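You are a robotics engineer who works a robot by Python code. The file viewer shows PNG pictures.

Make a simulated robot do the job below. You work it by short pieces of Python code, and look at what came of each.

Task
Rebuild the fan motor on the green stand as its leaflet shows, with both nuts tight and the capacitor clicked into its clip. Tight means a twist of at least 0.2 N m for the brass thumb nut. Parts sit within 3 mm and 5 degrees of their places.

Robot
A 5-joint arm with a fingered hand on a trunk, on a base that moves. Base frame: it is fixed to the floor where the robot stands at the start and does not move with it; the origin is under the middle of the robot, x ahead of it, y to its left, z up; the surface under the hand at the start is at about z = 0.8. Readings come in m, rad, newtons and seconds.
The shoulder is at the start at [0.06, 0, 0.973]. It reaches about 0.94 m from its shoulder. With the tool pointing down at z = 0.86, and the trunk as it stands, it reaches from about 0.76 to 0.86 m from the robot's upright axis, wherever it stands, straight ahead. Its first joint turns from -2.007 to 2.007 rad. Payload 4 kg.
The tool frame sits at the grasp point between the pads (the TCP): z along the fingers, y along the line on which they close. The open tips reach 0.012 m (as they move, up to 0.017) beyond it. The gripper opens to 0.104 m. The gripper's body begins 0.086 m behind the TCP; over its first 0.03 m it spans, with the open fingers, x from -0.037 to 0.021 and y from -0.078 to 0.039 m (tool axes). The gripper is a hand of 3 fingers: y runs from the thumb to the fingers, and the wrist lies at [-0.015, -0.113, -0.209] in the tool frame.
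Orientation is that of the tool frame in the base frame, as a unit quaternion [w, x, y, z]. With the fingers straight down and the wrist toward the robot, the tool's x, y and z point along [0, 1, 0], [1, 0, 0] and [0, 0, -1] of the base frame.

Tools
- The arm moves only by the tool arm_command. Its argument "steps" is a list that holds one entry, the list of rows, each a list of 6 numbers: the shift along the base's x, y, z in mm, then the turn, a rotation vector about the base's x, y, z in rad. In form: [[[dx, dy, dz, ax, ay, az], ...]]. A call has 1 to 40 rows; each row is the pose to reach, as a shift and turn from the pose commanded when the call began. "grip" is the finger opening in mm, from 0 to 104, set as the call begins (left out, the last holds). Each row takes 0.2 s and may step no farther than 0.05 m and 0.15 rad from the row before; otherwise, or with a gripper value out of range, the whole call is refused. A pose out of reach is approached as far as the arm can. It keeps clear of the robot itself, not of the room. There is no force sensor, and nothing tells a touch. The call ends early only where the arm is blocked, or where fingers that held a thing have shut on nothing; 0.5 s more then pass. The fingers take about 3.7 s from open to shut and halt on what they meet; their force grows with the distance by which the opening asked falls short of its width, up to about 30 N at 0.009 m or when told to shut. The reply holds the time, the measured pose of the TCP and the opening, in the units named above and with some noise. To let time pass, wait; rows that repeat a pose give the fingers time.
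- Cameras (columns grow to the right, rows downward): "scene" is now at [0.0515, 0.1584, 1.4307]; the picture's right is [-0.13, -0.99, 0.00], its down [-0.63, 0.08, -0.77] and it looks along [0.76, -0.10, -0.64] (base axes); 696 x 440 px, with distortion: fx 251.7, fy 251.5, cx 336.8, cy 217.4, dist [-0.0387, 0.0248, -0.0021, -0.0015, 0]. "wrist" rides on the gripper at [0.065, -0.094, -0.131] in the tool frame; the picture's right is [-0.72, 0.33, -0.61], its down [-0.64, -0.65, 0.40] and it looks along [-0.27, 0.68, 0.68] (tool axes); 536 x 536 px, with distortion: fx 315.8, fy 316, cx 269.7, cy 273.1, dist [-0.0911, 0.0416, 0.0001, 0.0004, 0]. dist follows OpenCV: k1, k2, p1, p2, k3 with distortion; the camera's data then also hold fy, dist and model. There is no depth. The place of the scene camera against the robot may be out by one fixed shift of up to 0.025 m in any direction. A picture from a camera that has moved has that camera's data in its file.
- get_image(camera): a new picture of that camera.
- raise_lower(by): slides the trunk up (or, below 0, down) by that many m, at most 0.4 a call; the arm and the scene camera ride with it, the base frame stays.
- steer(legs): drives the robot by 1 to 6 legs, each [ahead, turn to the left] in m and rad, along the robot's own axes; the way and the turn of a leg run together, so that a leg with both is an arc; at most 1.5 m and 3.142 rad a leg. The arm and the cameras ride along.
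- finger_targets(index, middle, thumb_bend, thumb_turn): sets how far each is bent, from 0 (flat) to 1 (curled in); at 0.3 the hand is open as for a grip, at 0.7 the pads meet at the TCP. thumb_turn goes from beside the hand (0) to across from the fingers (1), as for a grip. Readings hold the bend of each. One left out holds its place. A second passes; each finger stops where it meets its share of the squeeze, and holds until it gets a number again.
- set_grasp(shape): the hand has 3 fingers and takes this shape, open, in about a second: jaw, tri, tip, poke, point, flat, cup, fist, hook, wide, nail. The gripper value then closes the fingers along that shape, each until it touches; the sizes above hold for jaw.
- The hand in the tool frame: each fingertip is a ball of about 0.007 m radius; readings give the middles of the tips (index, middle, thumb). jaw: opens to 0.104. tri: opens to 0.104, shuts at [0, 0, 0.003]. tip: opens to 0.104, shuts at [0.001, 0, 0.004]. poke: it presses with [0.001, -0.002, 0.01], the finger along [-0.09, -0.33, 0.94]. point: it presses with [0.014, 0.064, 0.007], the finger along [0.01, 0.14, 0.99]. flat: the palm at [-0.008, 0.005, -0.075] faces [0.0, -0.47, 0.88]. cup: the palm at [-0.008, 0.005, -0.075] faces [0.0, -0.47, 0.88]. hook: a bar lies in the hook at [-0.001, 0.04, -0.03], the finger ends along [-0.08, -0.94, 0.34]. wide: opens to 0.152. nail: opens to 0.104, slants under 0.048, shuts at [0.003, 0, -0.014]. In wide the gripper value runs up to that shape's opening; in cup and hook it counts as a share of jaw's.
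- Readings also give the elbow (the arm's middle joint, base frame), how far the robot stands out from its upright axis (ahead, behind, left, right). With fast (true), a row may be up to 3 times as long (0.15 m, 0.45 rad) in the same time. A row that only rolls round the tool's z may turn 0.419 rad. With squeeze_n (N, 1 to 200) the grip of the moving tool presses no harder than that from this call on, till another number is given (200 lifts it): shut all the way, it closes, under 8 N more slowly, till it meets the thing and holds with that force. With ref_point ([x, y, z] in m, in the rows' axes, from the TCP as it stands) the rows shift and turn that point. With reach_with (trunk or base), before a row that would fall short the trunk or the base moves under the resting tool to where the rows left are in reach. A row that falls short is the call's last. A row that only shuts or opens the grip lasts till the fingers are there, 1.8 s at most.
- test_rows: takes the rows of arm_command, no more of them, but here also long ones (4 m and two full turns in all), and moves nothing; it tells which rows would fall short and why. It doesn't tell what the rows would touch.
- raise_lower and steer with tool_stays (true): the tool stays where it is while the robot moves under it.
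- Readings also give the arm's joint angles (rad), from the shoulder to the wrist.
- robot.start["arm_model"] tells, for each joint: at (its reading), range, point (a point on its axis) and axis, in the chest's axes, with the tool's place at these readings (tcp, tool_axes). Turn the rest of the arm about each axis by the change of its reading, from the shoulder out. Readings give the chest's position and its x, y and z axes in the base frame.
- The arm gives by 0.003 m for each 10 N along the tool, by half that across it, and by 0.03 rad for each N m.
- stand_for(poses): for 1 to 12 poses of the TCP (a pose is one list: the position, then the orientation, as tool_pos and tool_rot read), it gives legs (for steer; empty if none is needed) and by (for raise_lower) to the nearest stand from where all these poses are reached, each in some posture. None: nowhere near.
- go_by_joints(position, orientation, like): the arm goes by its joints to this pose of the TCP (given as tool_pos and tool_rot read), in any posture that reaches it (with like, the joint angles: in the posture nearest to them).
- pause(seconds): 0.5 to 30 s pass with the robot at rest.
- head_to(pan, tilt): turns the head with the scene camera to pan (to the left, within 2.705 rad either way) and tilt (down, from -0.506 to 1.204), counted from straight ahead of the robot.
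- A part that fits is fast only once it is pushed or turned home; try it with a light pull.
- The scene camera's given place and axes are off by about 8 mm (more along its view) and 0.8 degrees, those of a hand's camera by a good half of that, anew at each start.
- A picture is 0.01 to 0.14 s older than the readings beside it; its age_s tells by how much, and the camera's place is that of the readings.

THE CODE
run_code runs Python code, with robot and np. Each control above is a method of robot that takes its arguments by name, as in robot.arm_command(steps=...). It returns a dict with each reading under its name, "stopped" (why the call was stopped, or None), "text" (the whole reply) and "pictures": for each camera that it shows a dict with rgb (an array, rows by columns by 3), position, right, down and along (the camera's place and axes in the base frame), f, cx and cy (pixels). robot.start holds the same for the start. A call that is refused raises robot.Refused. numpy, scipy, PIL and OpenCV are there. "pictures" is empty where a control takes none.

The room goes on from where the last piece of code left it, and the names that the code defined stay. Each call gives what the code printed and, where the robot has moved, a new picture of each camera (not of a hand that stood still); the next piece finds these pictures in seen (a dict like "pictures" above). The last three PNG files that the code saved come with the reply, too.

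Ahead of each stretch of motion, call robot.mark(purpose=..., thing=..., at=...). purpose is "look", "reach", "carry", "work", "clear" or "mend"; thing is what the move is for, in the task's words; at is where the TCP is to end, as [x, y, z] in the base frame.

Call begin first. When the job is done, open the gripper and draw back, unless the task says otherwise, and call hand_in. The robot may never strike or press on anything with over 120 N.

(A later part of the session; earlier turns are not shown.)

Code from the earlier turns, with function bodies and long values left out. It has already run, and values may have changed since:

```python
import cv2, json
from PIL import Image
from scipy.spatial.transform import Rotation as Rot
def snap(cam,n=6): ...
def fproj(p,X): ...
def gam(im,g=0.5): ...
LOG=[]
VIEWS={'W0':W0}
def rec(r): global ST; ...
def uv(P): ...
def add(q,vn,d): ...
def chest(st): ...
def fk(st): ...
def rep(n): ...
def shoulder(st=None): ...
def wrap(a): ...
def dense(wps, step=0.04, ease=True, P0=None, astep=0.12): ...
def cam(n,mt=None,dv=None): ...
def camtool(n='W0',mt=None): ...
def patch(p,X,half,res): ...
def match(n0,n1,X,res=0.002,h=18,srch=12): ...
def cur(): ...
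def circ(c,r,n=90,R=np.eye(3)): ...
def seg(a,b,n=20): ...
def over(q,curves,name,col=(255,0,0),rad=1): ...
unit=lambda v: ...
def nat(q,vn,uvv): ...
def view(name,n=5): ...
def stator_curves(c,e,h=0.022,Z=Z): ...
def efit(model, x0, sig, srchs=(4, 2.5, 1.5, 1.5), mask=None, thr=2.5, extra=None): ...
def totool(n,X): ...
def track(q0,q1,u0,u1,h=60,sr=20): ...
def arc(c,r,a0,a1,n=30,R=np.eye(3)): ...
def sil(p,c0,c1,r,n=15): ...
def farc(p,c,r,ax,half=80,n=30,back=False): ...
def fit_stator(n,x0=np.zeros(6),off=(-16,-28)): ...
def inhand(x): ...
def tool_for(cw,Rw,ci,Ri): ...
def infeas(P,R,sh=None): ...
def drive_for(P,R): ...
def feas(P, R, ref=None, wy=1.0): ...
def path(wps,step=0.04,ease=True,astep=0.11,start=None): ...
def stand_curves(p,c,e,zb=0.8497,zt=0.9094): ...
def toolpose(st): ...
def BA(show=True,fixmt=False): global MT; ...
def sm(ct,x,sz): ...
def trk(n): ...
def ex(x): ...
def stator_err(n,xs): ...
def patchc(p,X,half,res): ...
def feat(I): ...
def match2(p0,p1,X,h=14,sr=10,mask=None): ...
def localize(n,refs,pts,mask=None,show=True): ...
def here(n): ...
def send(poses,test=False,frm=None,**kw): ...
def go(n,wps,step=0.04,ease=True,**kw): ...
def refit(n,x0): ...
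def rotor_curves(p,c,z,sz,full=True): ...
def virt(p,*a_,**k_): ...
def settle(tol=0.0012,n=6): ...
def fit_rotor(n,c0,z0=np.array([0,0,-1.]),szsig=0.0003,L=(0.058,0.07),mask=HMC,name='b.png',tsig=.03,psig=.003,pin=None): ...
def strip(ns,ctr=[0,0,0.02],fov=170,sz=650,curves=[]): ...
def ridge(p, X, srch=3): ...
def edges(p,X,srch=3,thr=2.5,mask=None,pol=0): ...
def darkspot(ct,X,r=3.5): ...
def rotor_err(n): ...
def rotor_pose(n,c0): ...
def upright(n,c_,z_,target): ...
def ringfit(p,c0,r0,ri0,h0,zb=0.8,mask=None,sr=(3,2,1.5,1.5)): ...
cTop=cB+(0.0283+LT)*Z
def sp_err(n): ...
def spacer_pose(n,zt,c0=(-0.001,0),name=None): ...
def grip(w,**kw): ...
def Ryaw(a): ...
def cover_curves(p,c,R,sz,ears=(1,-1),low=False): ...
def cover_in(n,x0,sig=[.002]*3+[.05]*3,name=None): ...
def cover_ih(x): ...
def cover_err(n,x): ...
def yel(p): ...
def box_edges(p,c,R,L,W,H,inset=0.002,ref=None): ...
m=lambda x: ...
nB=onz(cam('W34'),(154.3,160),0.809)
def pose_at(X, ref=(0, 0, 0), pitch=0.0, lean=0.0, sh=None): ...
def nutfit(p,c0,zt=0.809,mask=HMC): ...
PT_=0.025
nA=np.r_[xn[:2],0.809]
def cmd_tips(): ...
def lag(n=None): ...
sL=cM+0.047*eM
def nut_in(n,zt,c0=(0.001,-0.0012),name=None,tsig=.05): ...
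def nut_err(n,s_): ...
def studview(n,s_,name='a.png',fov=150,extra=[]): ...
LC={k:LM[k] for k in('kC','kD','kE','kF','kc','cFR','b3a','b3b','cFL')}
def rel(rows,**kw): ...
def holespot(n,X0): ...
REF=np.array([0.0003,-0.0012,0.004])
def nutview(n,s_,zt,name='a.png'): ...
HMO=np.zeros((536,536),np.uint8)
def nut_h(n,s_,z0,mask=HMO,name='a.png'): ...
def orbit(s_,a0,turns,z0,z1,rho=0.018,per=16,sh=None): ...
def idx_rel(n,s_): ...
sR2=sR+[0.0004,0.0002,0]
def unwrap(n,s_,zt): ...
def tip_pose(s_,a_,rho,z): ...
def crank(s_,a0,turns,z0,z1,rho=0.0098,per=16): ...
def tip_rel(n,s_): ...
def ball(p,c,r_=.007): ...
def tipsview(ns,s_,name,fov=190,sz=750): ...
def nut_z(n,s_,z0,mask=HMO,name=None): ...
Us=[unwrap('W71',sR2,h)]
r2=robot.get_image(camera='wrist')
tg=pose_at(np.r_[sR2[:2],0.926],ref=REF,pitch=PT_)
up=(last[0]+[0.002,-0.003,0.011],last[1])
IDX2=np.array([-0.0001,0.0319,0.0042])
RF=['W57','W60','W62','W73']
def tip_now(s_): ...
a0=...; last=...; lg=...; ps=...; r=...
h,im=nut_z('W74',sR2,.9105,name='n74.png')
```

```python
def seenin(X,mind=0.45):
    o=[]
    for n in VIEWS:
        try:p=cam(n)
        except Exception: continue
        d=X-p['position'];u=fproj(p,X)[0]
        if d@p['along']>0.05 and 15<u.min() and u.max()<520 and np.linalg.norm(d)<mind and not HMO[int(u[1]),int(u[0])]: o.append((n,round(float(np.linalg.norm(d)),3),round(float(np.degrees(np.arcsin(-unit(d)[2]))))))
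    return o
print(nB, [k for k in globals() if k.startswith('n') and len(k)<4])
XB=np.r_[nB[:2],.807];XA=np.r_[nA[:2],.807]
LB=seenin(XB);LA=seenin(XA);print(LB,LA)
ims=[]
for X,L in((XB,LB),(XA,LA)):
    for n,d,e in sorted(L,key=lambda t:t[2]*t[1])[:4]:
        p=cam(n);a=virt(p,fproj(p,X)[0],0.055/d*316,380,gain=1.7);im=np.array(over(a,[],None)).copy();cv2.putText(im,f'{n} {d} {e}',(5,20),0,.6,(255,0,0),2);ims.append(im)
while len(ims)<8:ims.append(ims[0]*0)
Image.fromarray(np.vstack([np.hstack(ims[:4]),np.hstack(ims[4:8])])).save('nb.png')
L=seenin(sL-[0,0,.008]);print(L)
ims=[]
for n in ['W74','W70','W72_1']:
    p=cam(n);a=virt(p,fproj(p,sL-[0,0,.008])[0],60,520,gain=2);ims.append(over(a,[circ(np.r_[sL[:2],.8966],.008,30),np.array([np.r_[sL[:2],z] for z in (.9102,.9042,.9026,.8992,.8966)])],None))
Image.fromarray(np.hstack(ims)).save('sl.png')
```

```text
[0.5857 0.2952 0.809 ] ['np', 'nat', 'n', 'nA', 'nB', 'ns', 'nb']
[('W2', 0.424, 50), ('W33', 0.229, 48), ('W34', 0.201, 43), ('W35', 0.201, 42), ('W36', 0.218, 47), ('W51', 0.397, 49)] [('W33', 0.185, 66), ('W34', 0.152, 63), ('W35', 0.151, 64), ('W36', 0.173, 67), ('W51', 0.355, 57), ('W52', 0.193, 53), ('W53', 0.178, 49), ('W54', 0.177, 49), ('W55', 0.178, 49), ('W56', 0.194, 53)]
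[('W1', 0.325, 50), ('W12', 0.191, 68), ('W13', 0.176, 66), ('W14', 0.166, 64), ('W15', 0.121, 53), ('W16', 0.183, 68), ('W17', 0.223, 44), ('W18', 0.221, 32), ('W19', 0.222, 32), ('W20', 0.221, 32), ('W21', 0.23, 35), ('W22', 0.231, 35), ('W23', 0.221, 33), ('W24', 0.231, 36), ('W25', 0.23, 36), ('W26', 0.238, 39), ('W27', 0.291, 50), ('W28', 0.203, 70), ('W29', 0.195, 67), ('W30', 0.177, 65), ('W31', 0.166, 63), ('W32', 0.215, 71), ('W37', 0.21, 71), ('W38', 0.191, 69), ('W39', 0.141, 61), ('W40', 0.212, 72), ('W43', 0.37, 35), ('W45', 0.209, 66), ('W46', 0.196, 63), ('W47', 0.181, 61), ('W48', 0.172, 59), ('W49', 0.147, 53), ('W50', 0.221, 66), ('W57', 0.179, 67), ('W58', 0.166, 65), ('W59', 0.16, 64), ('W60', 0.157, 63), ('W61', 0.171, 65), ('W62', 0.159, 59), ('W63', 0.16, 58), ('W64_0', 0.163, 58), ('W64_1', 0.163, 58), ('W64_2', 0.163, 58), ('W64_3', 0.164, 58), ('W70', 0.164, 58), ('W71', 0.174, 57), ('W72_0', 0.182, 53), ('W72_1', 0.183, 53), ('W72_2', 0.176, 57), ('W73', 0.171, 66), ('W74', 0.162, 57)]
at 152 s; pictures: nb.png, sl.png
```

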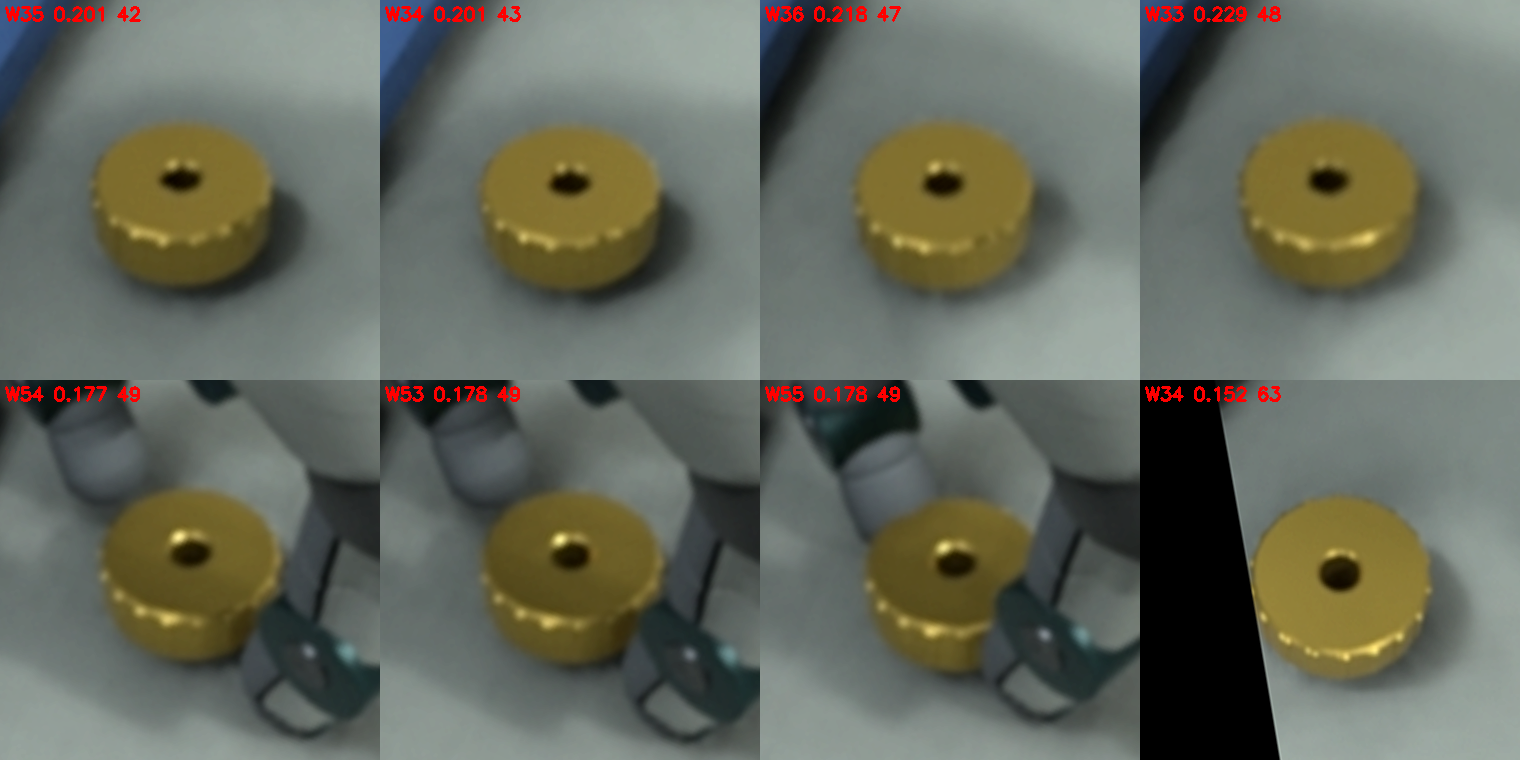

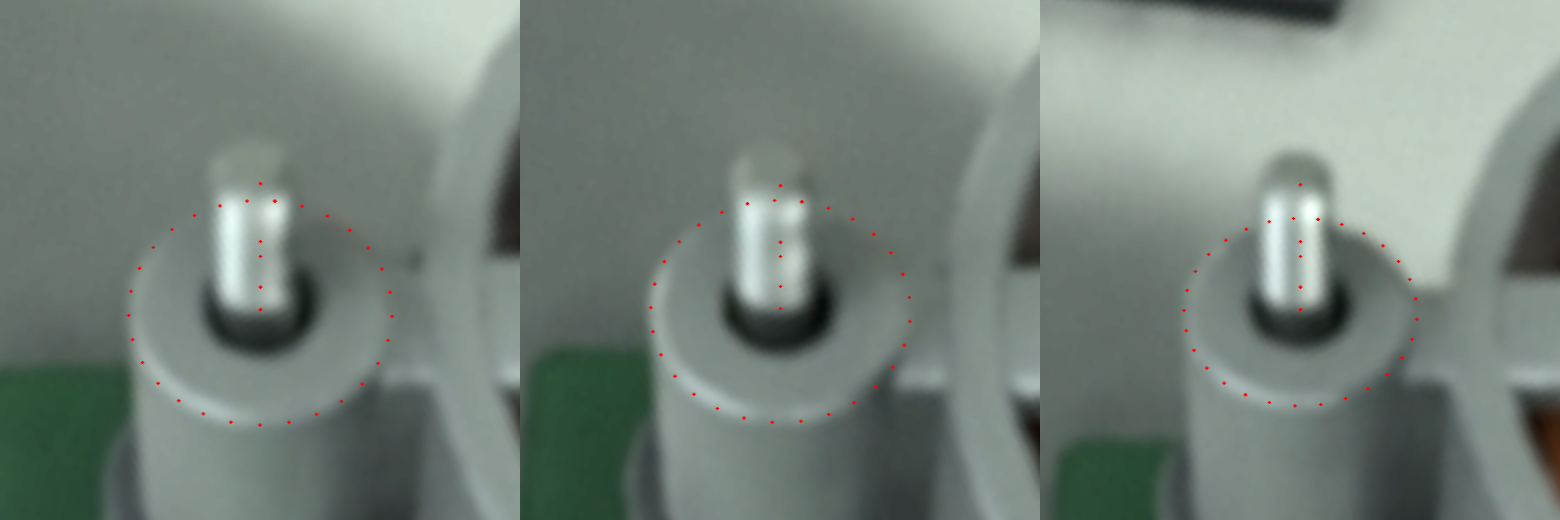

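```python
PS=-0.04
def npose(s_,z,l): return pose_at(np.r_[s_[:2],z],ref=REF,pitch=PS,lean=l)
def lean_rows(s_,l0,l1,z0,z1,astep=0.12):
    ls=np.linspace(l0,l1,30);Rs=[npose(s_,z0,l)[1] for l in ls]
    L=np.r_[0,np.cumsum([Rot.from_matrix(b@a.T).magnitude() for a,b in zip(Rs[:-1],Rs[1:])])]
    n=max(1,int(np.ceil(L[-1]/astep)));w=np.r_[0.5,np.ones(n-1),0.5];t=np.cumsum(w)/w.sum()
    return [npose(s_,z0+(z1-z0)*k,np.interp(k*L[-1],L,ls)) for k in t]
for l in (.6,.5,.45,.3,0,-.5,-.7,-.8,-.9):
    P,R=npose(sR2,.9065,l);d=R@np.array([.0005,.0347,.0016]);print(l,'yaw',np.degrees(np.arctan2(d[1],d[0])).round(1),'dz',(d[2]*1000).round(1),'shaft top in tool',((cTop-P)@R*1000).round(1))
f=feas(*here('W74'))
ps=[(npose(sR2,.9065,0)[0]*.75+f[0]*.25,f[1])]+lean_rows(sR2,0,.42,.9066,.9066)
send(ps+lean_rows(sR2,.42,-.8,.9066,.9066),test=True,frm=f)
robot.mark(purpose='reach',thing='brass thumb nut',at=[float(v) for v in ps[-1][0]])
r=send(ps,frm=f,grip=35);last=ps[-1]
view('W75');localize('W75',RF,LC,mask=HMO);lag('W75')
h,im=nut_z('W75',sR2,.9113,name='n75.png');print(h,ST['fingertips'],totool('W75',np.r_[sR2[:2],.9066]))
```

```text
0.6 yaw 32.1 dz -2.7 shaft top in tool [ 10.6  16.6 -56.6]
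0.5 yaw 27.6 dz -2.9 shaft top in tool [ 17.9  12.9 -55.9]
0.45 yaw 25.1 dz -2.9 shaft top in tool [ 21.5  10.8 -55.2]
0.3 yaw 16.0 dz -3.0 shaft top in tool [ 31.8   3.1 -51.6]
0 yaw -7.7 dz -3.0 shaft top in tool [ 45.1 -16.7 -39. ]
-0.5 yaw -42.3 dz -2.4 shaft top in tool [ 45.3 -40.1 -19.5]
-0.7 yaw -50.1 dz -2.0 shaft top in tool [ 44.9 -43.6 -13.8]
-0.8 yaw -53.0 dz -1.7 shaft top in tool [ 45.  -44.6 -10.8]
-0.9 yaw -55.2 dz -1.5 shaft top in tool [ 45.2 -45.2  -7.8]
every row is in reach
fingertips at the last pose, as now bent (base frame): [[0.665, -0.389, 0.906], [0.61, -0.383, 0.936], [0.628, -0.336, 0.908]]
t 154.1 stop None pos [0.6457, -0.3576, 0.9121] rot [0.164, 0.533, 0.82, -0.13] w 0.0348 base [0.0323, -0.2523, -0.66] chest [0.03, -0.2518, 1.0496] q [-0.555, 0.426, 0.0, 1.96, 0.0, 0.035, -0.667]
  err [-2.9343 -1.657  -0.1043] [-0.001   0.0015 -0.0037] bend [0.56, 0.93, 0.57, 1.0]
W75 dv [ 1.48  1.13  0.36 -1.16 -1.19  2.56] 14 pts, med 0.38 bad ['sp00', 'sp20', 'sp50', 'eL']
actual - commanded (mm) [[0.1, 2.3, -0.1], [0.2, 2.1, -0.1], [0.1, 1.6, -0.3]]
efit n 67 med 0.45 x [0.     0.     0.9112] sd*1e3 [0.03 0.03 0.09]
0.9112275282883713 [[0.0005, 0.025, 0.0037], [-0.0091, -0.0043, -0.047], [0.0, -0.0263, 0.0034]] [0.0003 0.0004 0.0042]
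at 154 s; pictures: scene, wrist, n75.png
```

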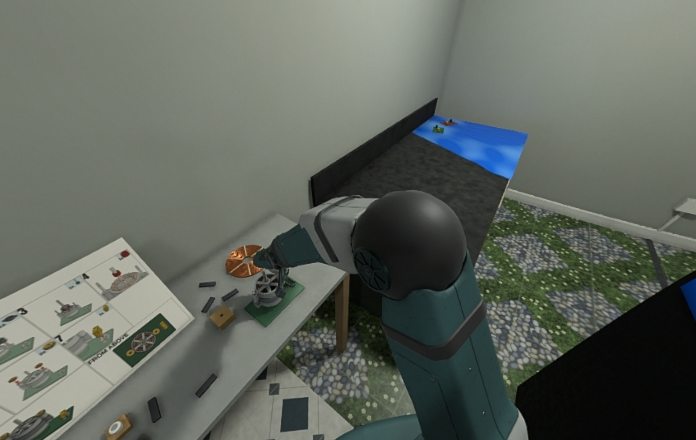

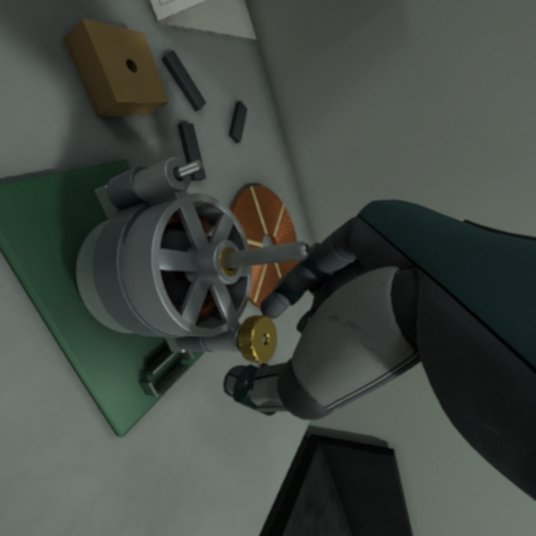

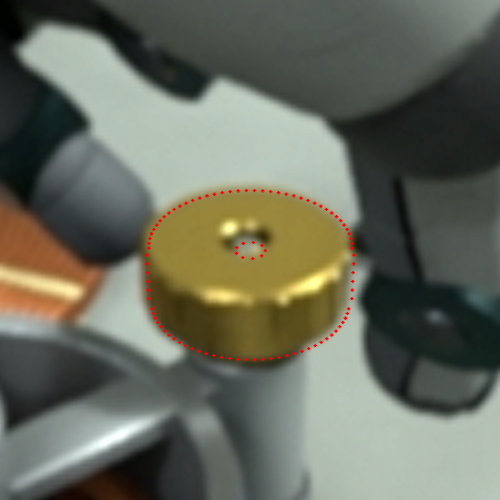

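```python
def gapview(n,s_,name='g.png',fov=70,sz=800,cv=True):
    p=cam(n);a=virt(p,fproj(p,np.r_[s_[:2],.903])[0],fov,sz,gain=2.4)
    im=over(a,[circ(np.r_[s_[:2],.8966],.008,30)] if cv else [],name);return im
VIEWS['W75']['rgb']=snap('wrist',16)['rgb']
Image.fromarray(np.hstack([gapview('W75',sR2,None,cv=False),gapview('W75',sL,None)])).save('g75.png')
p=cam('W75');print(np.degrees(np.arcsin(-unit(np.r_[sR2[:2],.9]-p['position'])[2])))
```

```text
36.31143595478747
at 154 s; pictures: g75.png
```

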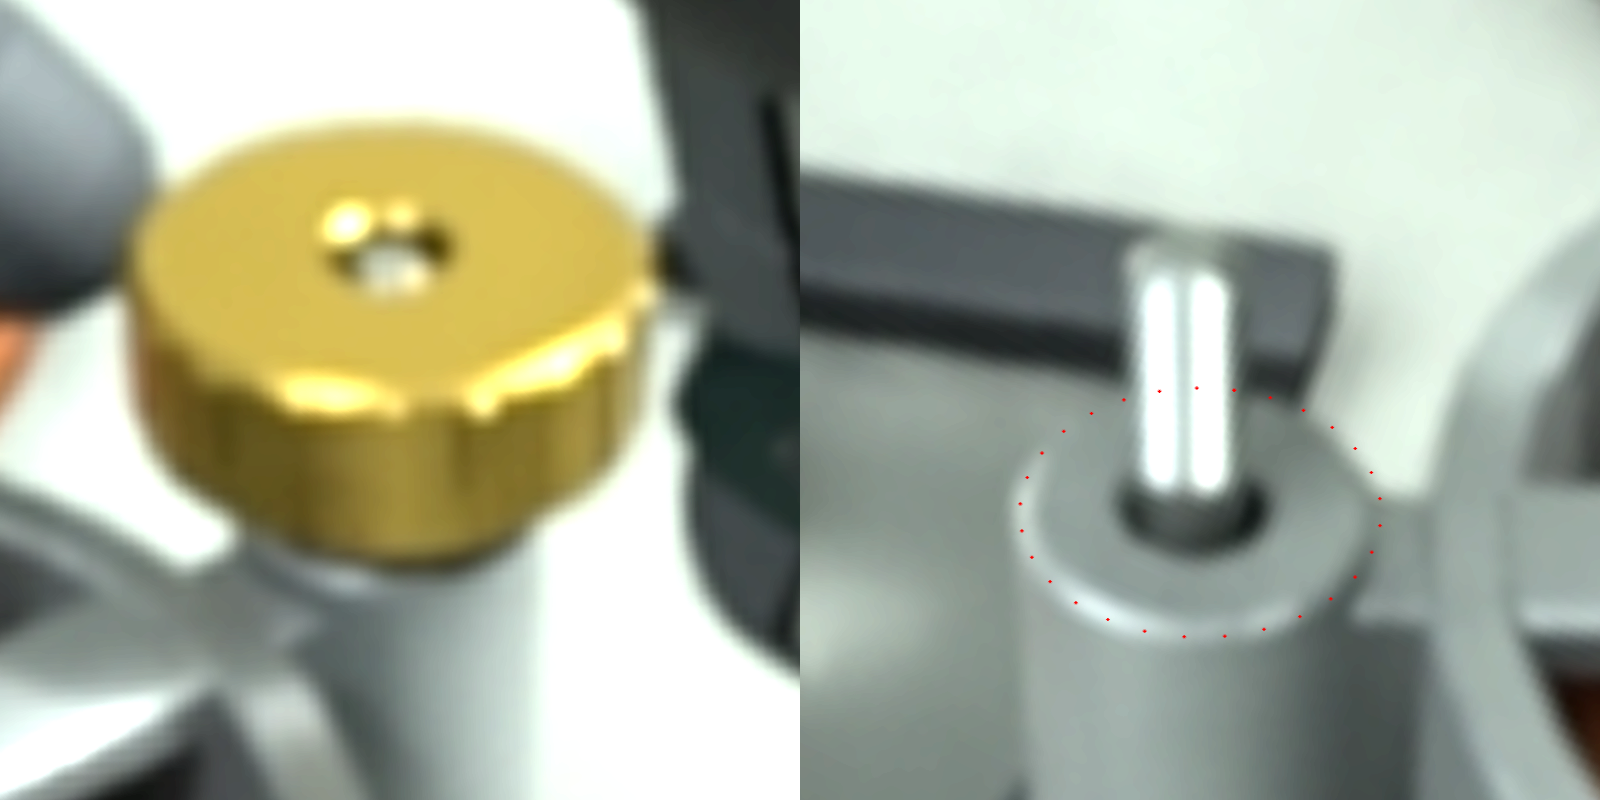

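```python
def twist():
    t=np.array(ST['fingertips']);d=t[0]-t[2];print('   pinch twist deg %.1f'%np.degrees(np.arctan2(d[0],d[1])),'gap %.1f'%(np.linalg.norm(d)*1000),ST['fingertips'][0],ST['fingertips'][2])
L0,L1=.42,-.75
f=feas(*here('W75'))
robot.mark(purpose='work',thing='brass thumb nut',at=[float(v) for v in npose(sR2,.9064,L1)[0]])
grip(0,squeeze_n=12);twist()
ps=lean_rows(sR2,L0,L1,.9066,.9063,.11)
r=send(ps,frm=f);last=ps[-1];twist();lag()
view('W76',3);strip(['W75','W76'],ctr=[0,0,0],fov=150);
```

```text
t 155.6 stop None pos [0.6462, -0.3576, 0.9118] rot [0.164, 0.533, 0.82, -0.13] w 0.0187 base [0.0323, -0.2523, -0.66] chest [0.0302, -0.2518, 1.0496] q [-0.555, 0.426, 0.0, 1.958, 0.0, 0.035, -0.663]
   [[0.0012, 0.0161, 0.0046], [-0.0091, -0.0037, -0.0512], [0.0003, -0.0181, 0.0037]] [0.62, 0.96, 0.62, 1.0]
   pinch twist deg 1.5 gap 34.2 [0.0012, 0.0161, 0.0046] [0.0003, -0.0181, 0.0037]
t 159.6 stop None pos [0.6452, -0.3609, 0.9087] rot [-0.123, 0.886, 0.28, 0.348] w 0.0186 base [0.0322, -0.2523, -0.658] chest [0.03, -0.2516, 1.0496] q [-0.464, 0.431, 0.0, 2.19, 0.0, -0.414, 1.023]
  err [-1.2647 -0.6    -0.821 ] [-0.0015 -0.0087 -0.005 ] bend [0.63, 1.0, 0.62, 1.0]
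   pinch twist deg -2.6 gap 33.2 [-0.0002, 0.0149, 0.0042] [0.0013, -0.0182, 0.0022]
actual - commanded (mm) [[-0.9, 1.5, -1.2], [-1.2, 1.8, -1.0], [-0.6, 0.5, -0.3]]
at 160 s; pictures: scene, wrist, a.png
```

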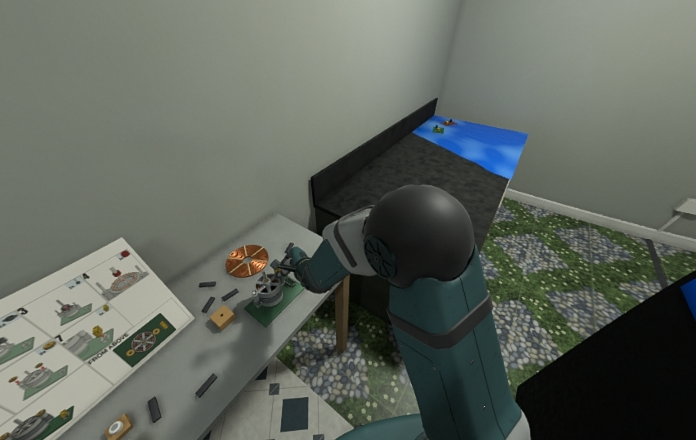

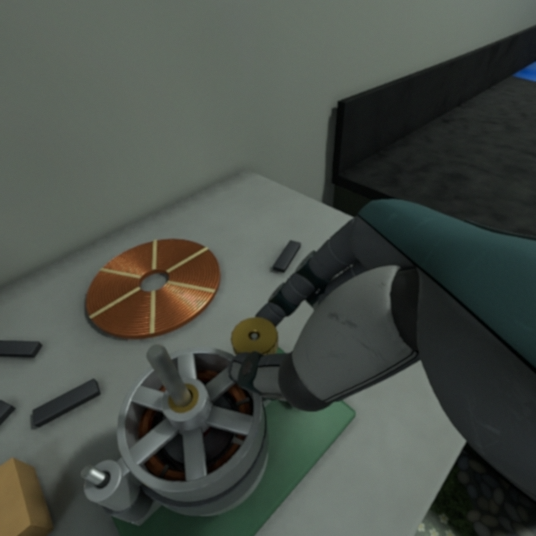

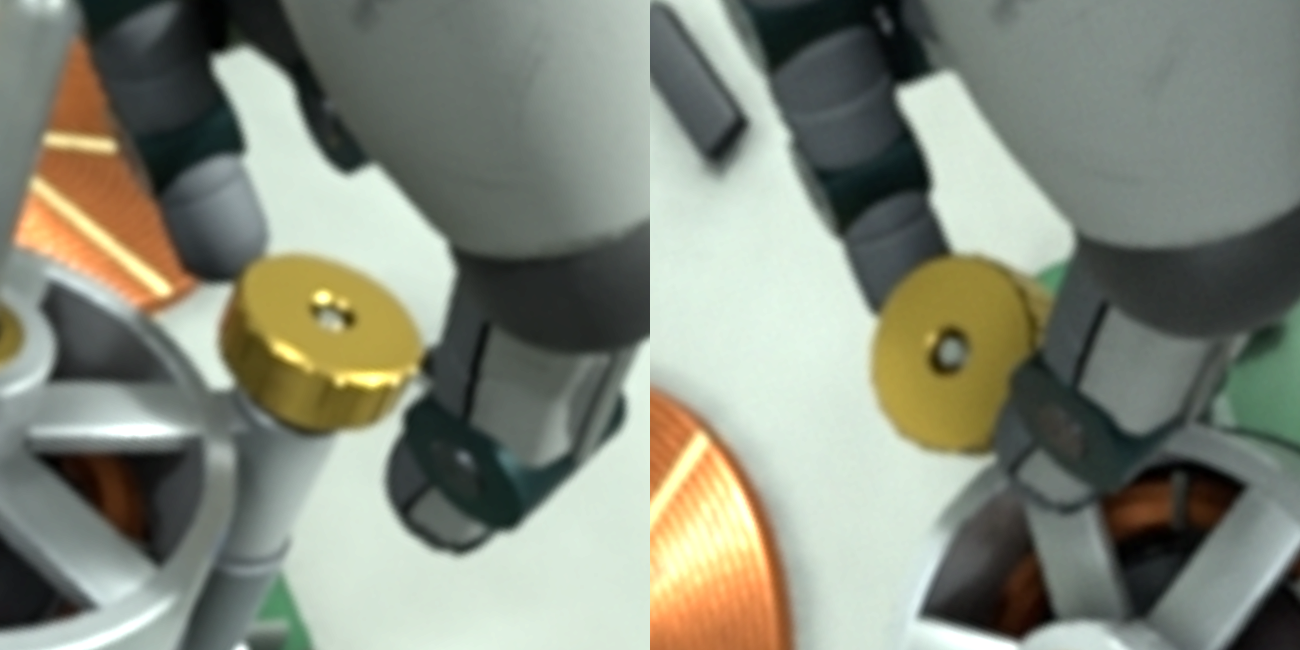

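```python
VN=[76];HS={}
def back(s_,z,L0,L1,refs,w=33):
    global last,h
    ps=lean_rows(s_,L1,L0,z,z,.14)
    robot.mark(purpose='reach',thing='brass thumb nut',at=[float(v) for v in ps[-1][0]])
    send([last]+ps,frm=last,grip=w);last=ps[-1]
    VN[0]+=1;n=f'W{VN[0]}';view(n,8);localize(n,refs,LC,mask=HMO)
    h,im=nut_z(n,s_,h);HS[n]=h;print(n,'nut top %.5f'%h,'centre in tool',totool(n,np.r_[s_[:2],h-.005]));return n
def stroke(n,s_,z,L0,L1,sq=12,astep=.12):
    global last
    f=feas(*here(n));ps=lean_rows(s_,L0,L1,z,z-.0002,astep)
    robot.mark(purpose='work',thing='brass thumb nut',at=[float(v) for v in ps[-1][0]])
    send([f]+ps,frm=f,grip=0,squeeze_n=sq);last=ps[-1];twist()
HS['W75']=h
n1=back(sR2,.9066,L0,L1,['W75'])
Image.fromarray(np.vstack([unwrap(n,sR2,HS[n]) for n in HS])).save('u77.png')
Image.fromarray(np.hstack([gapview(n,sR2,None,cv=False,sz=600) for n in HS])).save('g77.png')
```

```text
t 163.8 stop None pos [0.6473, -0.3576, 0.9107] rot [0.165, 0.532, 0.82, -0.129] w 0.0322 base [0.0322, -0.2523, -0.66] chest [0.0299, -0.2517, 1.0496] q [-0.555, 0.426, 0.0, 1.958, 0.0, 0.035, -0.667]
  err [-1.7099 -1.68   -0.4872] [-0.0011 -0.0007 -0.0029] bend [0.57, 0.93, 0.58, 1.0]
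W77 dv [ 0.88  1.28  1.03 -0.48  0.39  2.4 ] 20 pts, med 0.12 bad []
efit n 72 med 0.41 x [0.     0.     0.9111] sd*1e3 [0.03 0.04 0.08]
W77 nut top 0.91112 centre in tool [ 0.0007 -0.0002  0.0049]
at 164 s; pictures: scene, wrist, u77.png, g77.png
```

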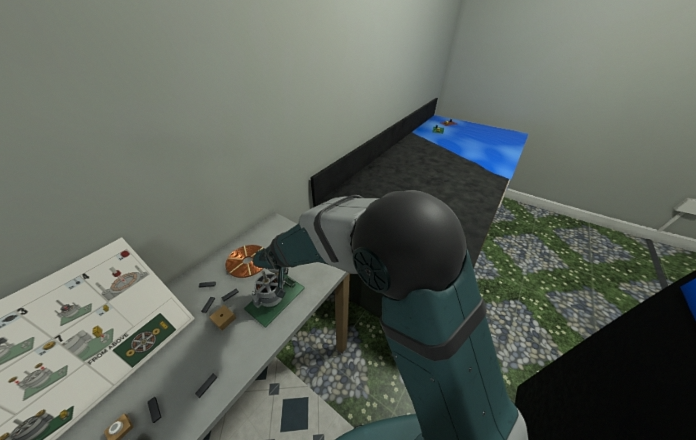

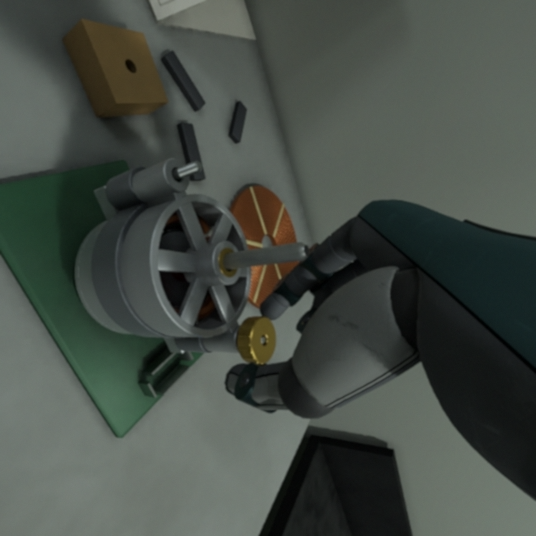

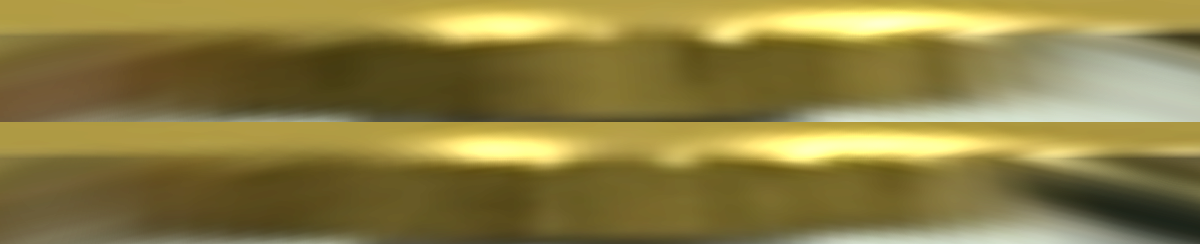

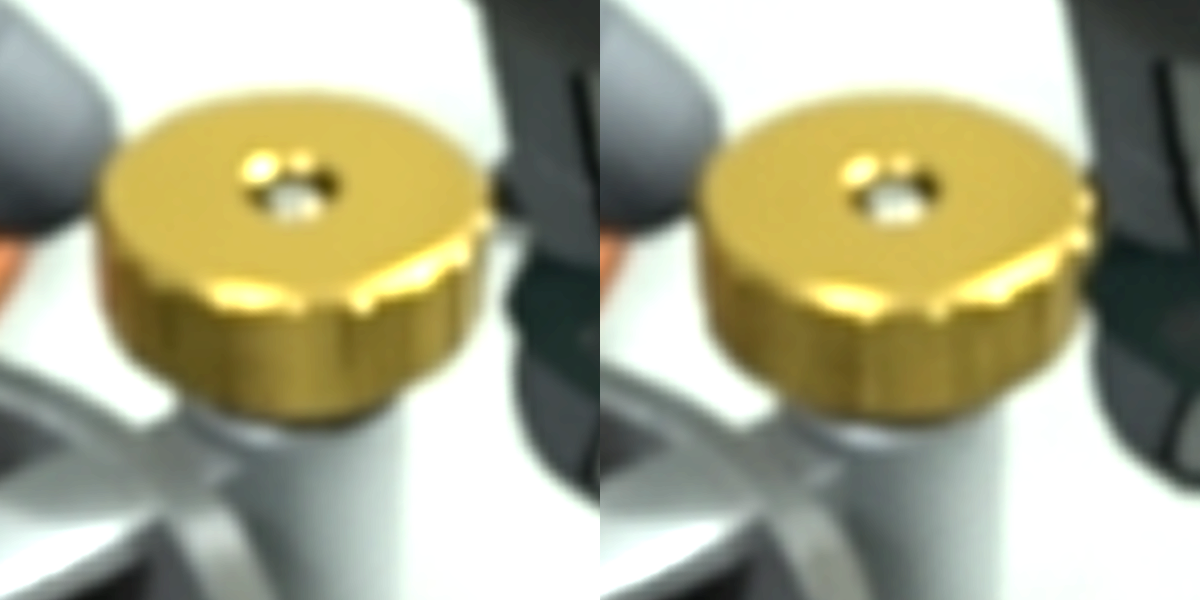

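```python
def showH(s_,k=6):
    ns=list(HS)[-k:];Image.fromarray(np.vstack([unwrap(n,s_,HS[n]) for n in ns])).save('u.png')
    Image.fromarray(np.hstack([gapview(n,s_,None,cv=False,sz=500) for n in ns[-3:]])).save('g.png');print({n:round(HS[n]*1000,2) for n in ns})
def tw():
    t=np.array(ST['fingertips']);d=t[0]-t[2];return np.degrees(np.arctan2(d[0],d[1]))
for i in range(2):
    stroke(n1,sR2,h-.0046,L0,L1)
    if tw()>4 or ST['stopped']:break
    n1=back(sR2,h-.0048,L0,L1,['W75'])
showH(sR2)
```

```text
t 168.6 stop None pos [0.6444, -0.3625, 0.9084] rot [-0.126, 0.886, 0.28, 0.347] w 0.0194 base [0.0322, -0.2523, -0.66] chest [0.0297, -0.2506, 1.0516] q [-0.464, 0.433, 0.0, 2.19, 0.0, -0.408, 1.025]
  err [-2.2908 -0.9455 -0.9237] [ 0.0024 -0.0029 -0.0051] bend [0.63, 1.0, 0.63, 1.0]
   pinch twist deg 1.6 gap 32.9 [-0.0002, 0.0152, 0.0037] [-0.0011, -0.0177, 0.0025]
t 173.0 stop None pos [0.6487, -0.3573, 0.9086] rot [0.163, 0.533, 0.82, -0.129] w 0.034 base [0.0322, -0.2523, -0.66] chest [0.0303, -0.2502, 1.0503] q [-0.557, 0.435, 0.0, 1.95, 0.0, 0.037, -0.661]
  err [ 0.0919 -0.3016 -2.0949] [ 0.0027  0.002  -0.0037] bend [0.57, 0.93, 0.58, 1.0]
W78 dv [ 1.12  0.22  0.82 -1.02 -0.43  2.37] 20 pts, med 0.13 bad ['kD', 'kc', 'sp41', 'sp50']
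efit n 55 med 0.3 x [0.     0.     0.9109] sd*1e3 [0.03 0.03 0.08]
W78 nut top 0.91092 centre in tool [ 0.0005 -0.0023  0.003 ]
t 178.3 stop None pos [0.6451, -0.3623, 0.9092] rot [-0.124, 0.886, 0.281, 0.347] w 0.0205 base [0.0322, -0.2523, -0.658] chest [0.0306, -0.2501, 1.0503] q [-0.463, 0.429, 0.0, 2.19, 0.0, -0.41, 1.021]
  err [-1.2503 -0.9447  0.0143] [-0.0021 -0.0063 -0.0013] bend [0.64, 1.0, 0.61, 1.0]
   pinch twist deg 0.3 gap 33.9 [0.0002, 0.0156, 0.0032] [0.0, -0.0183, 0.0029]
t 182.5 stop None pos [0.6474, -0.3581, 0.9105] rot [0.165, 0.535, 0.819, -0.128] w 0.0347 base [0.0322, -0.2523, -0.66] chest [0.0302, -0.2501, 1.0503] q [-0.555, 0.426, 0.0, 1.96, 0.0, 0.031, -0.66]
  err [-1.5691 -1.1096  0.0242] [ 0.0027 -0.003  -0.0056] bend [0.57, 0.93, 0.57, 1.0]
W79 dv [0.45 0.8  0.43 0.27 0.65 2.35] 20 pts, med 0.12 bad ['kc']
efit n 69 med 0.44 x [0.     0.     0.9108] sd*1e3 [0.03 0.03 0.08]
W79 nut top 0.91081 centre in tool [ 0.0004 -0.      0.0047]
{'W75': np.float64(911.23), 'W77': np.float64(911.12), 'W78': np.float64(910.92), 'W79': np.float64(910.81)}
at 182 s; pictures: scene, wrist, u.png, g.png
```

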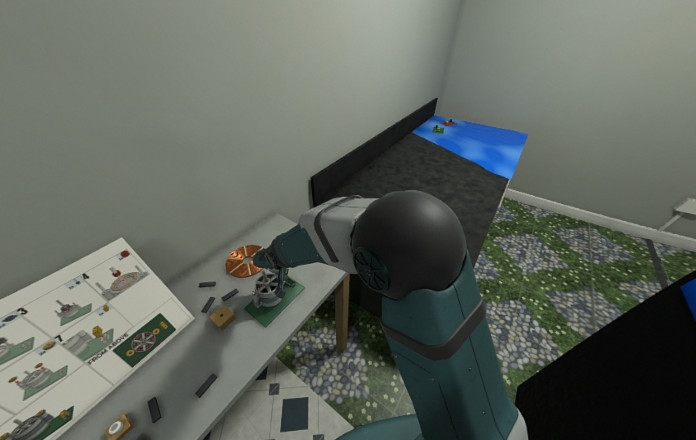

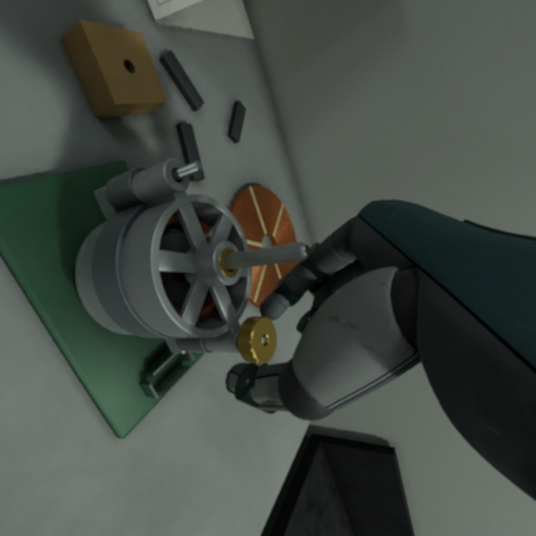

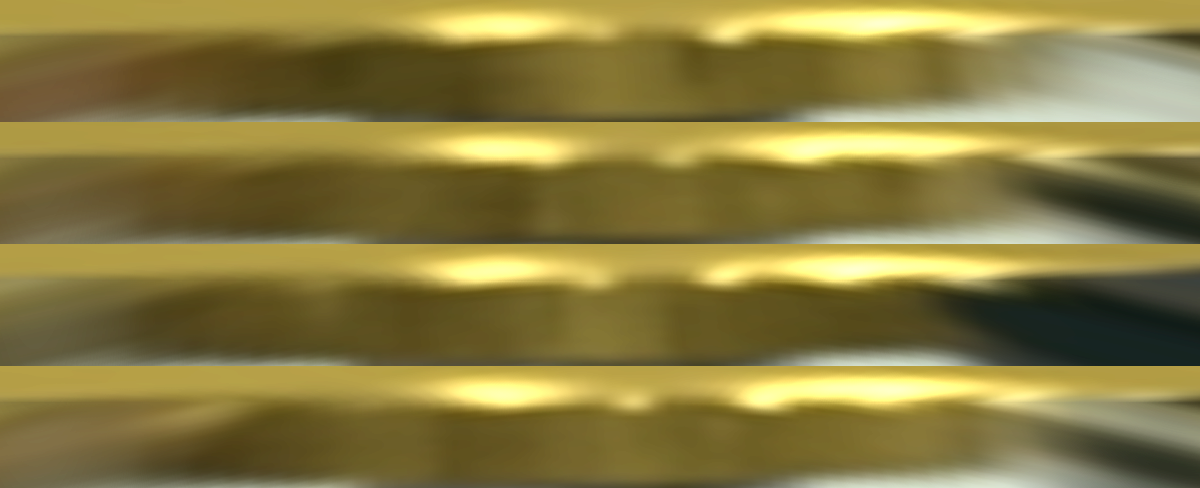

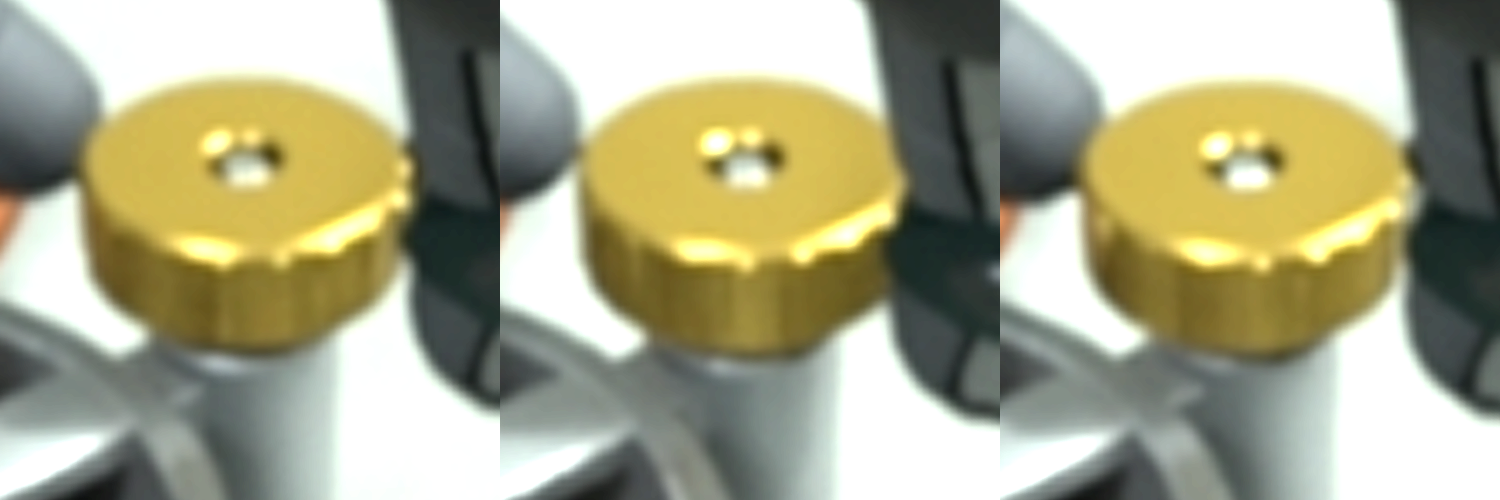

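```python
def phase(n,s_,c0=450,c1=900):
    U=unwrap(n,s_,HS[n]).astype(float).sum(2)[36:44,c0:c1].mean(0);U=U-cv2.blur(U[None],(133,1))[0];A=60+.15*np.arange(c0,c1)
    return np.degrees(np.angle((U*np.hanning(len(U))*np.exp(1j*np.radians(A*18))).sum()))/18
PH={n:phase(n,sR2) for n in HS};print(PH,-np.diff(list(PH.values()))%20)
for i in range(4):
    stroke(n1,sR2,h-.0046,L0,L1)
    if tw()>5 or ST['stopped']:break
    n0=n1;n1=back(sR2,h-.0048,L0,L1,['W75']);PH[n1]=phase(n1,sR2);d=(PH[n0]-PH[n1])%20;print('advance mod 20:',d)
    if not 7<d<16:break
showH(sR2)
```

```text
{'W75': np.float64(9.346092372852661), 'W77': np.float64(0.8498694005194785), 'W78': np.float64(8.332734207409947), 'W79': np.float64(-5.187482212784916)} [ 8.4962 12.5171 13.5202]
t 187.3 stop None pos [0.6446, -0.3615, 0.9092] rot [-0.124, 0.886, 0.283, 0.346] w 0.0212 base [0.0322, -0.2523, -0.658] chest [0.0302, -0.25, 1.0503] q [-0.466, 0.433, 0.0, 2.189, 0.0, -0.412, 1.019]
  err [-1.5294  0.2673 -0.4552] [-0.0037 -0.0054  0.0029] bend [0.64, 1.0, 0.61, 1.0]
   pinch twist deg 1.4 gap 33.2 [0.0009, 0.0139, 0.0026] [0.0001, -0.0193, 0.0032]
t 191.6 stop None pos [0.6487, -0.3571, 0.9095] rot [0.164, 0.532, 0.82, -0.13] w 0.0356 base [0.0322, -0.2523, -0.66] chest [0.0303, -0.2502, 1.0503] q [-0.559, 0.431, 0.0, 1.955, 0.0, 0.037, -0.665]
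  err [-0.5673  0.3277 -1.1724] [0.     0.0029 0.0014] bend [0.57, 0.93, 0.57, 1.0]
W80 dv [ 0.57  0.42  0.92 -0.32 -0.56  2.18] 20 pts, med 0.15 bad ['kD', 'kc', 'sp41', 'sp50']
efit n 58 med 0.26 x [0.     0.     0.9106] sd*1e3 [0.03 0.03 0.08]
W80 nut top 0.91064 centre in tool [-0.0003 -0.0015  0.0044]
advance mod 20: 4.338530735326648
{'W75': np.float64(911.23), 'W77': np.float64(911.12), 'W78': np.float64(910.92), 'W79': np.float64(910.81), 'W80': np.float64(910.64)}
at 192 s; pictures: scene, wrist, u.png, g.png
```

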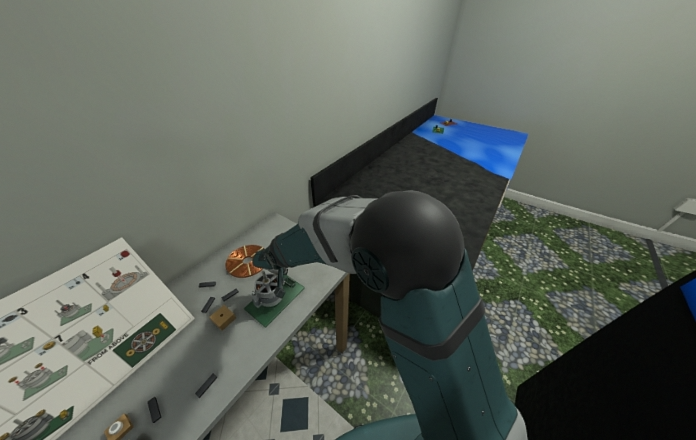

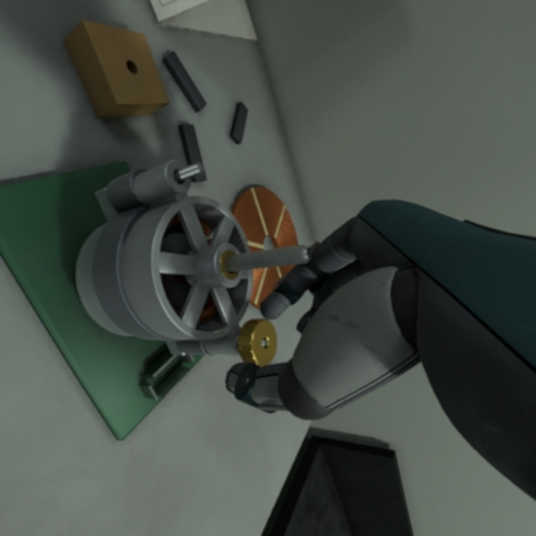

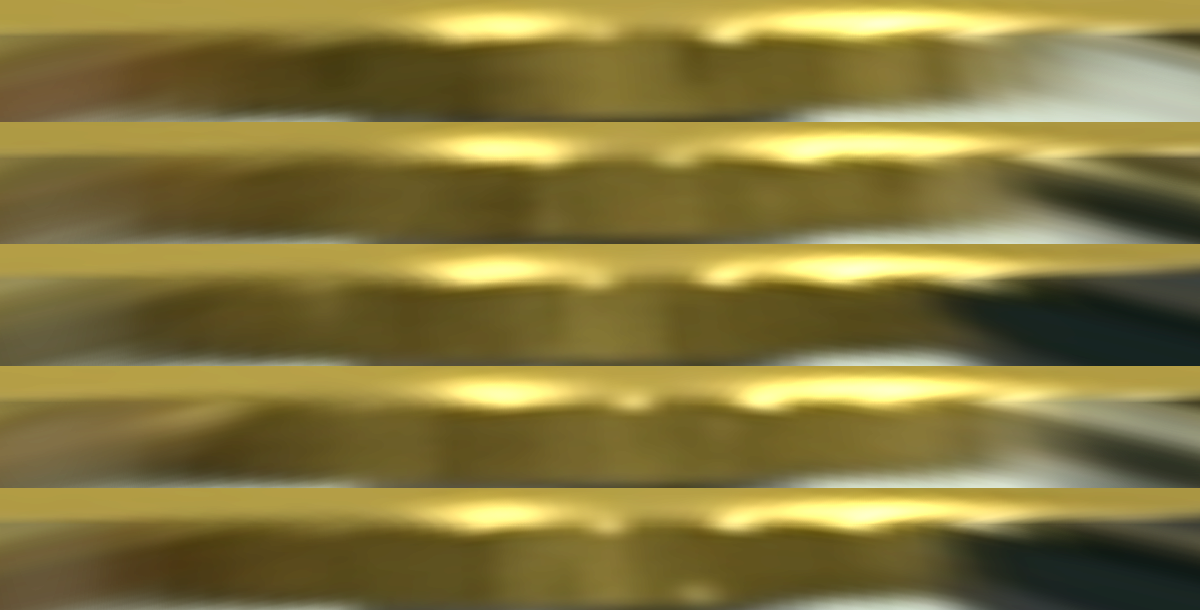

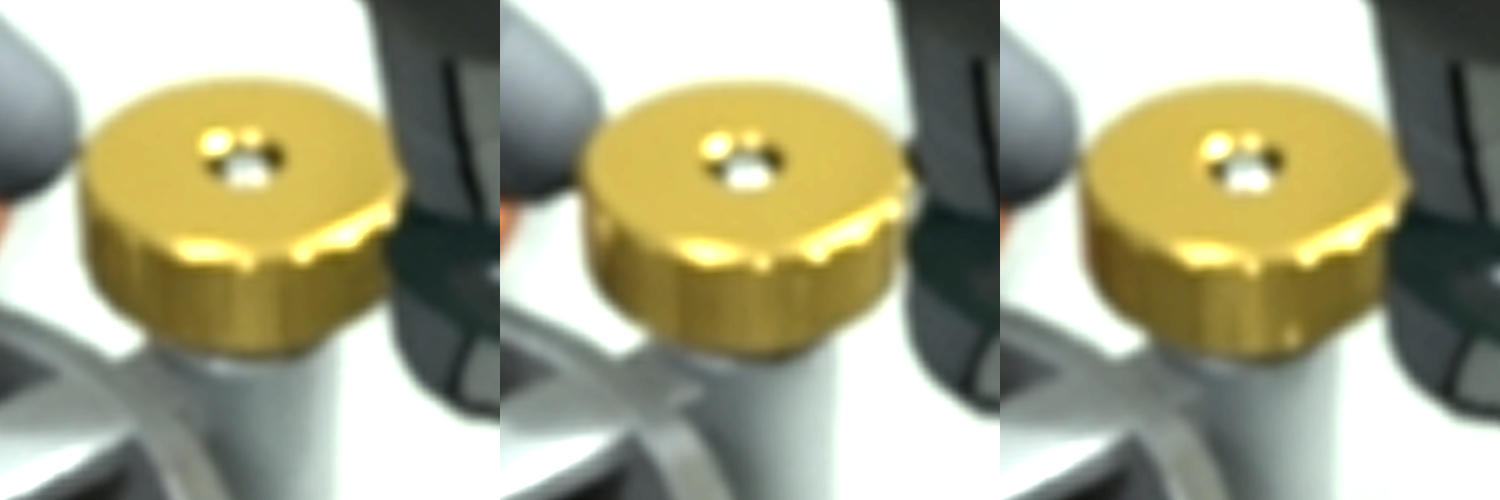

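```python
for i in range(2):
    stroke(n1,sR2,h-.0046,L0,L1,sq=18)
    if tw()>5 or ST['stopped']:break
    n0=n1;n1=back(sR2,h-.0048,L0,L1,['W75']);PH[n1]=phase(n1,sR2);d=(PH[n0]-PH[n1])%20;print('advance mod 20:',d)
    if not 3<d<17 or HS[n0]-HS[n1]<.00006:break
showH(sR2)
```

```text
t 196.8 stop None pos [0.6473, -0.3614, 0.9096] rot [-0.126, 0.887, 0.281, 0.344] w 0.0191 base [0.0323, -0.2523, -0.658] chest [0.0322, -0.2498, 1.05] q [-0.464, 0.435, 0.0, 2.182, 0.0, -0.4, 1.023]
  err [ 1.2456 -0.1756 -0.5536] [ 0.0002  0.0012 -0.0009] bend [0.65, 1.0, 0.6, 1.0]
   pinch twist deg -2.9 gap 34.1 [0.0018, 0.0139, 0.0045] [0.0035, -0.0201, 0.0027]
t 201.1 stop None pos [0.649, -0.3577, 0.9093] rot [0.165, 0.534, 0.819, -0.127] w 0.0341 base [0.0322, -0.2523, -0.66] chest [0.0309, -0.2506, 1.0506] q [-0.555, 0.433, 0.0, 1.953, 0.0, 0.031, -0.661]
  err [ 0.5379 -1.2234 -0.7993] [ 0.0027 -0.0032 -0.0037] bend [0.57, 0.93, 0.57, 1.0]
W81 dv [ 0.38  0.74  0.54 -0.75  0.41  2.89] 20 pts, med 0.12 bad ['kc', 'sp50']
efit n 62 med 0.26 x [0.     0.     0.9105] sd*1e3 [0.03 0.03 0.08]
W81 nut top 0.91049 centre in tool [ 0.0011 -0.0019  0.0038]
advance mod 20: 13.040491525087916
t 206.6 stop None pos [0.6449, -0.362, 0.9085] rot [-0.124, 0.887, 0.282, 0.344] w 0.019 base [0.0322, -0.2523, -0.66] chest [0.0309, -0.2505, 1.0506] q [-0.464, 0.433, 0.0, 2.187, 0.0, -0.405, 1.019]
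  err [-1.1933 -0.741  -0.6427] [-0.0031 -0.0005  0.0003] bend [0.64, 1.0, 0.62, 1.0]
   pinch twist deg -0.2 gap 32.6 [0.0009, 0.0147, 0.0029] [0.001, -0.0179, 0.0028]
t 211.4 stop None pos [0.6484, -0.3582, 0.9114] rot [0.164, 0.533, 0.82, -0.13] w 0.0332 base [0.0322, -0.2523, -0.66] chest [0.0309, -0.2506, 1.0506] q [-0.555, 0.429, 0.0, 1.955, 0.0, 0.037, -0.665]
  err [-0.4562 -1.4954  0.8632] [-0.      0.0014 -0.0026] bend [0.56, 0.93, 0.58, 1.0]
W82 dv [ 0.    1.15 -0.36 -0.18 -0.33  2.71] 20 pts, med 0.09 bad []
efit n 63 med 0.35 x [0.     0.     0.9103] sd*1e3 [0.03 0.03 0.08]
W82 nut top 0.91026 centre in tool [ 0.0008 -0.0006  0.0048]
advance mod 20: 14.074577980949812
{'W77': np.float64(911.12), 'W78': np.float64(910.92), 'W79': np.float64(910.81), 'W80': np.float64(910.64), 'W81': np.float64(910.49), 'W82': np.float64(910.26)}
at 211 s; pictures: scene, wrist, u.png, g.png
```

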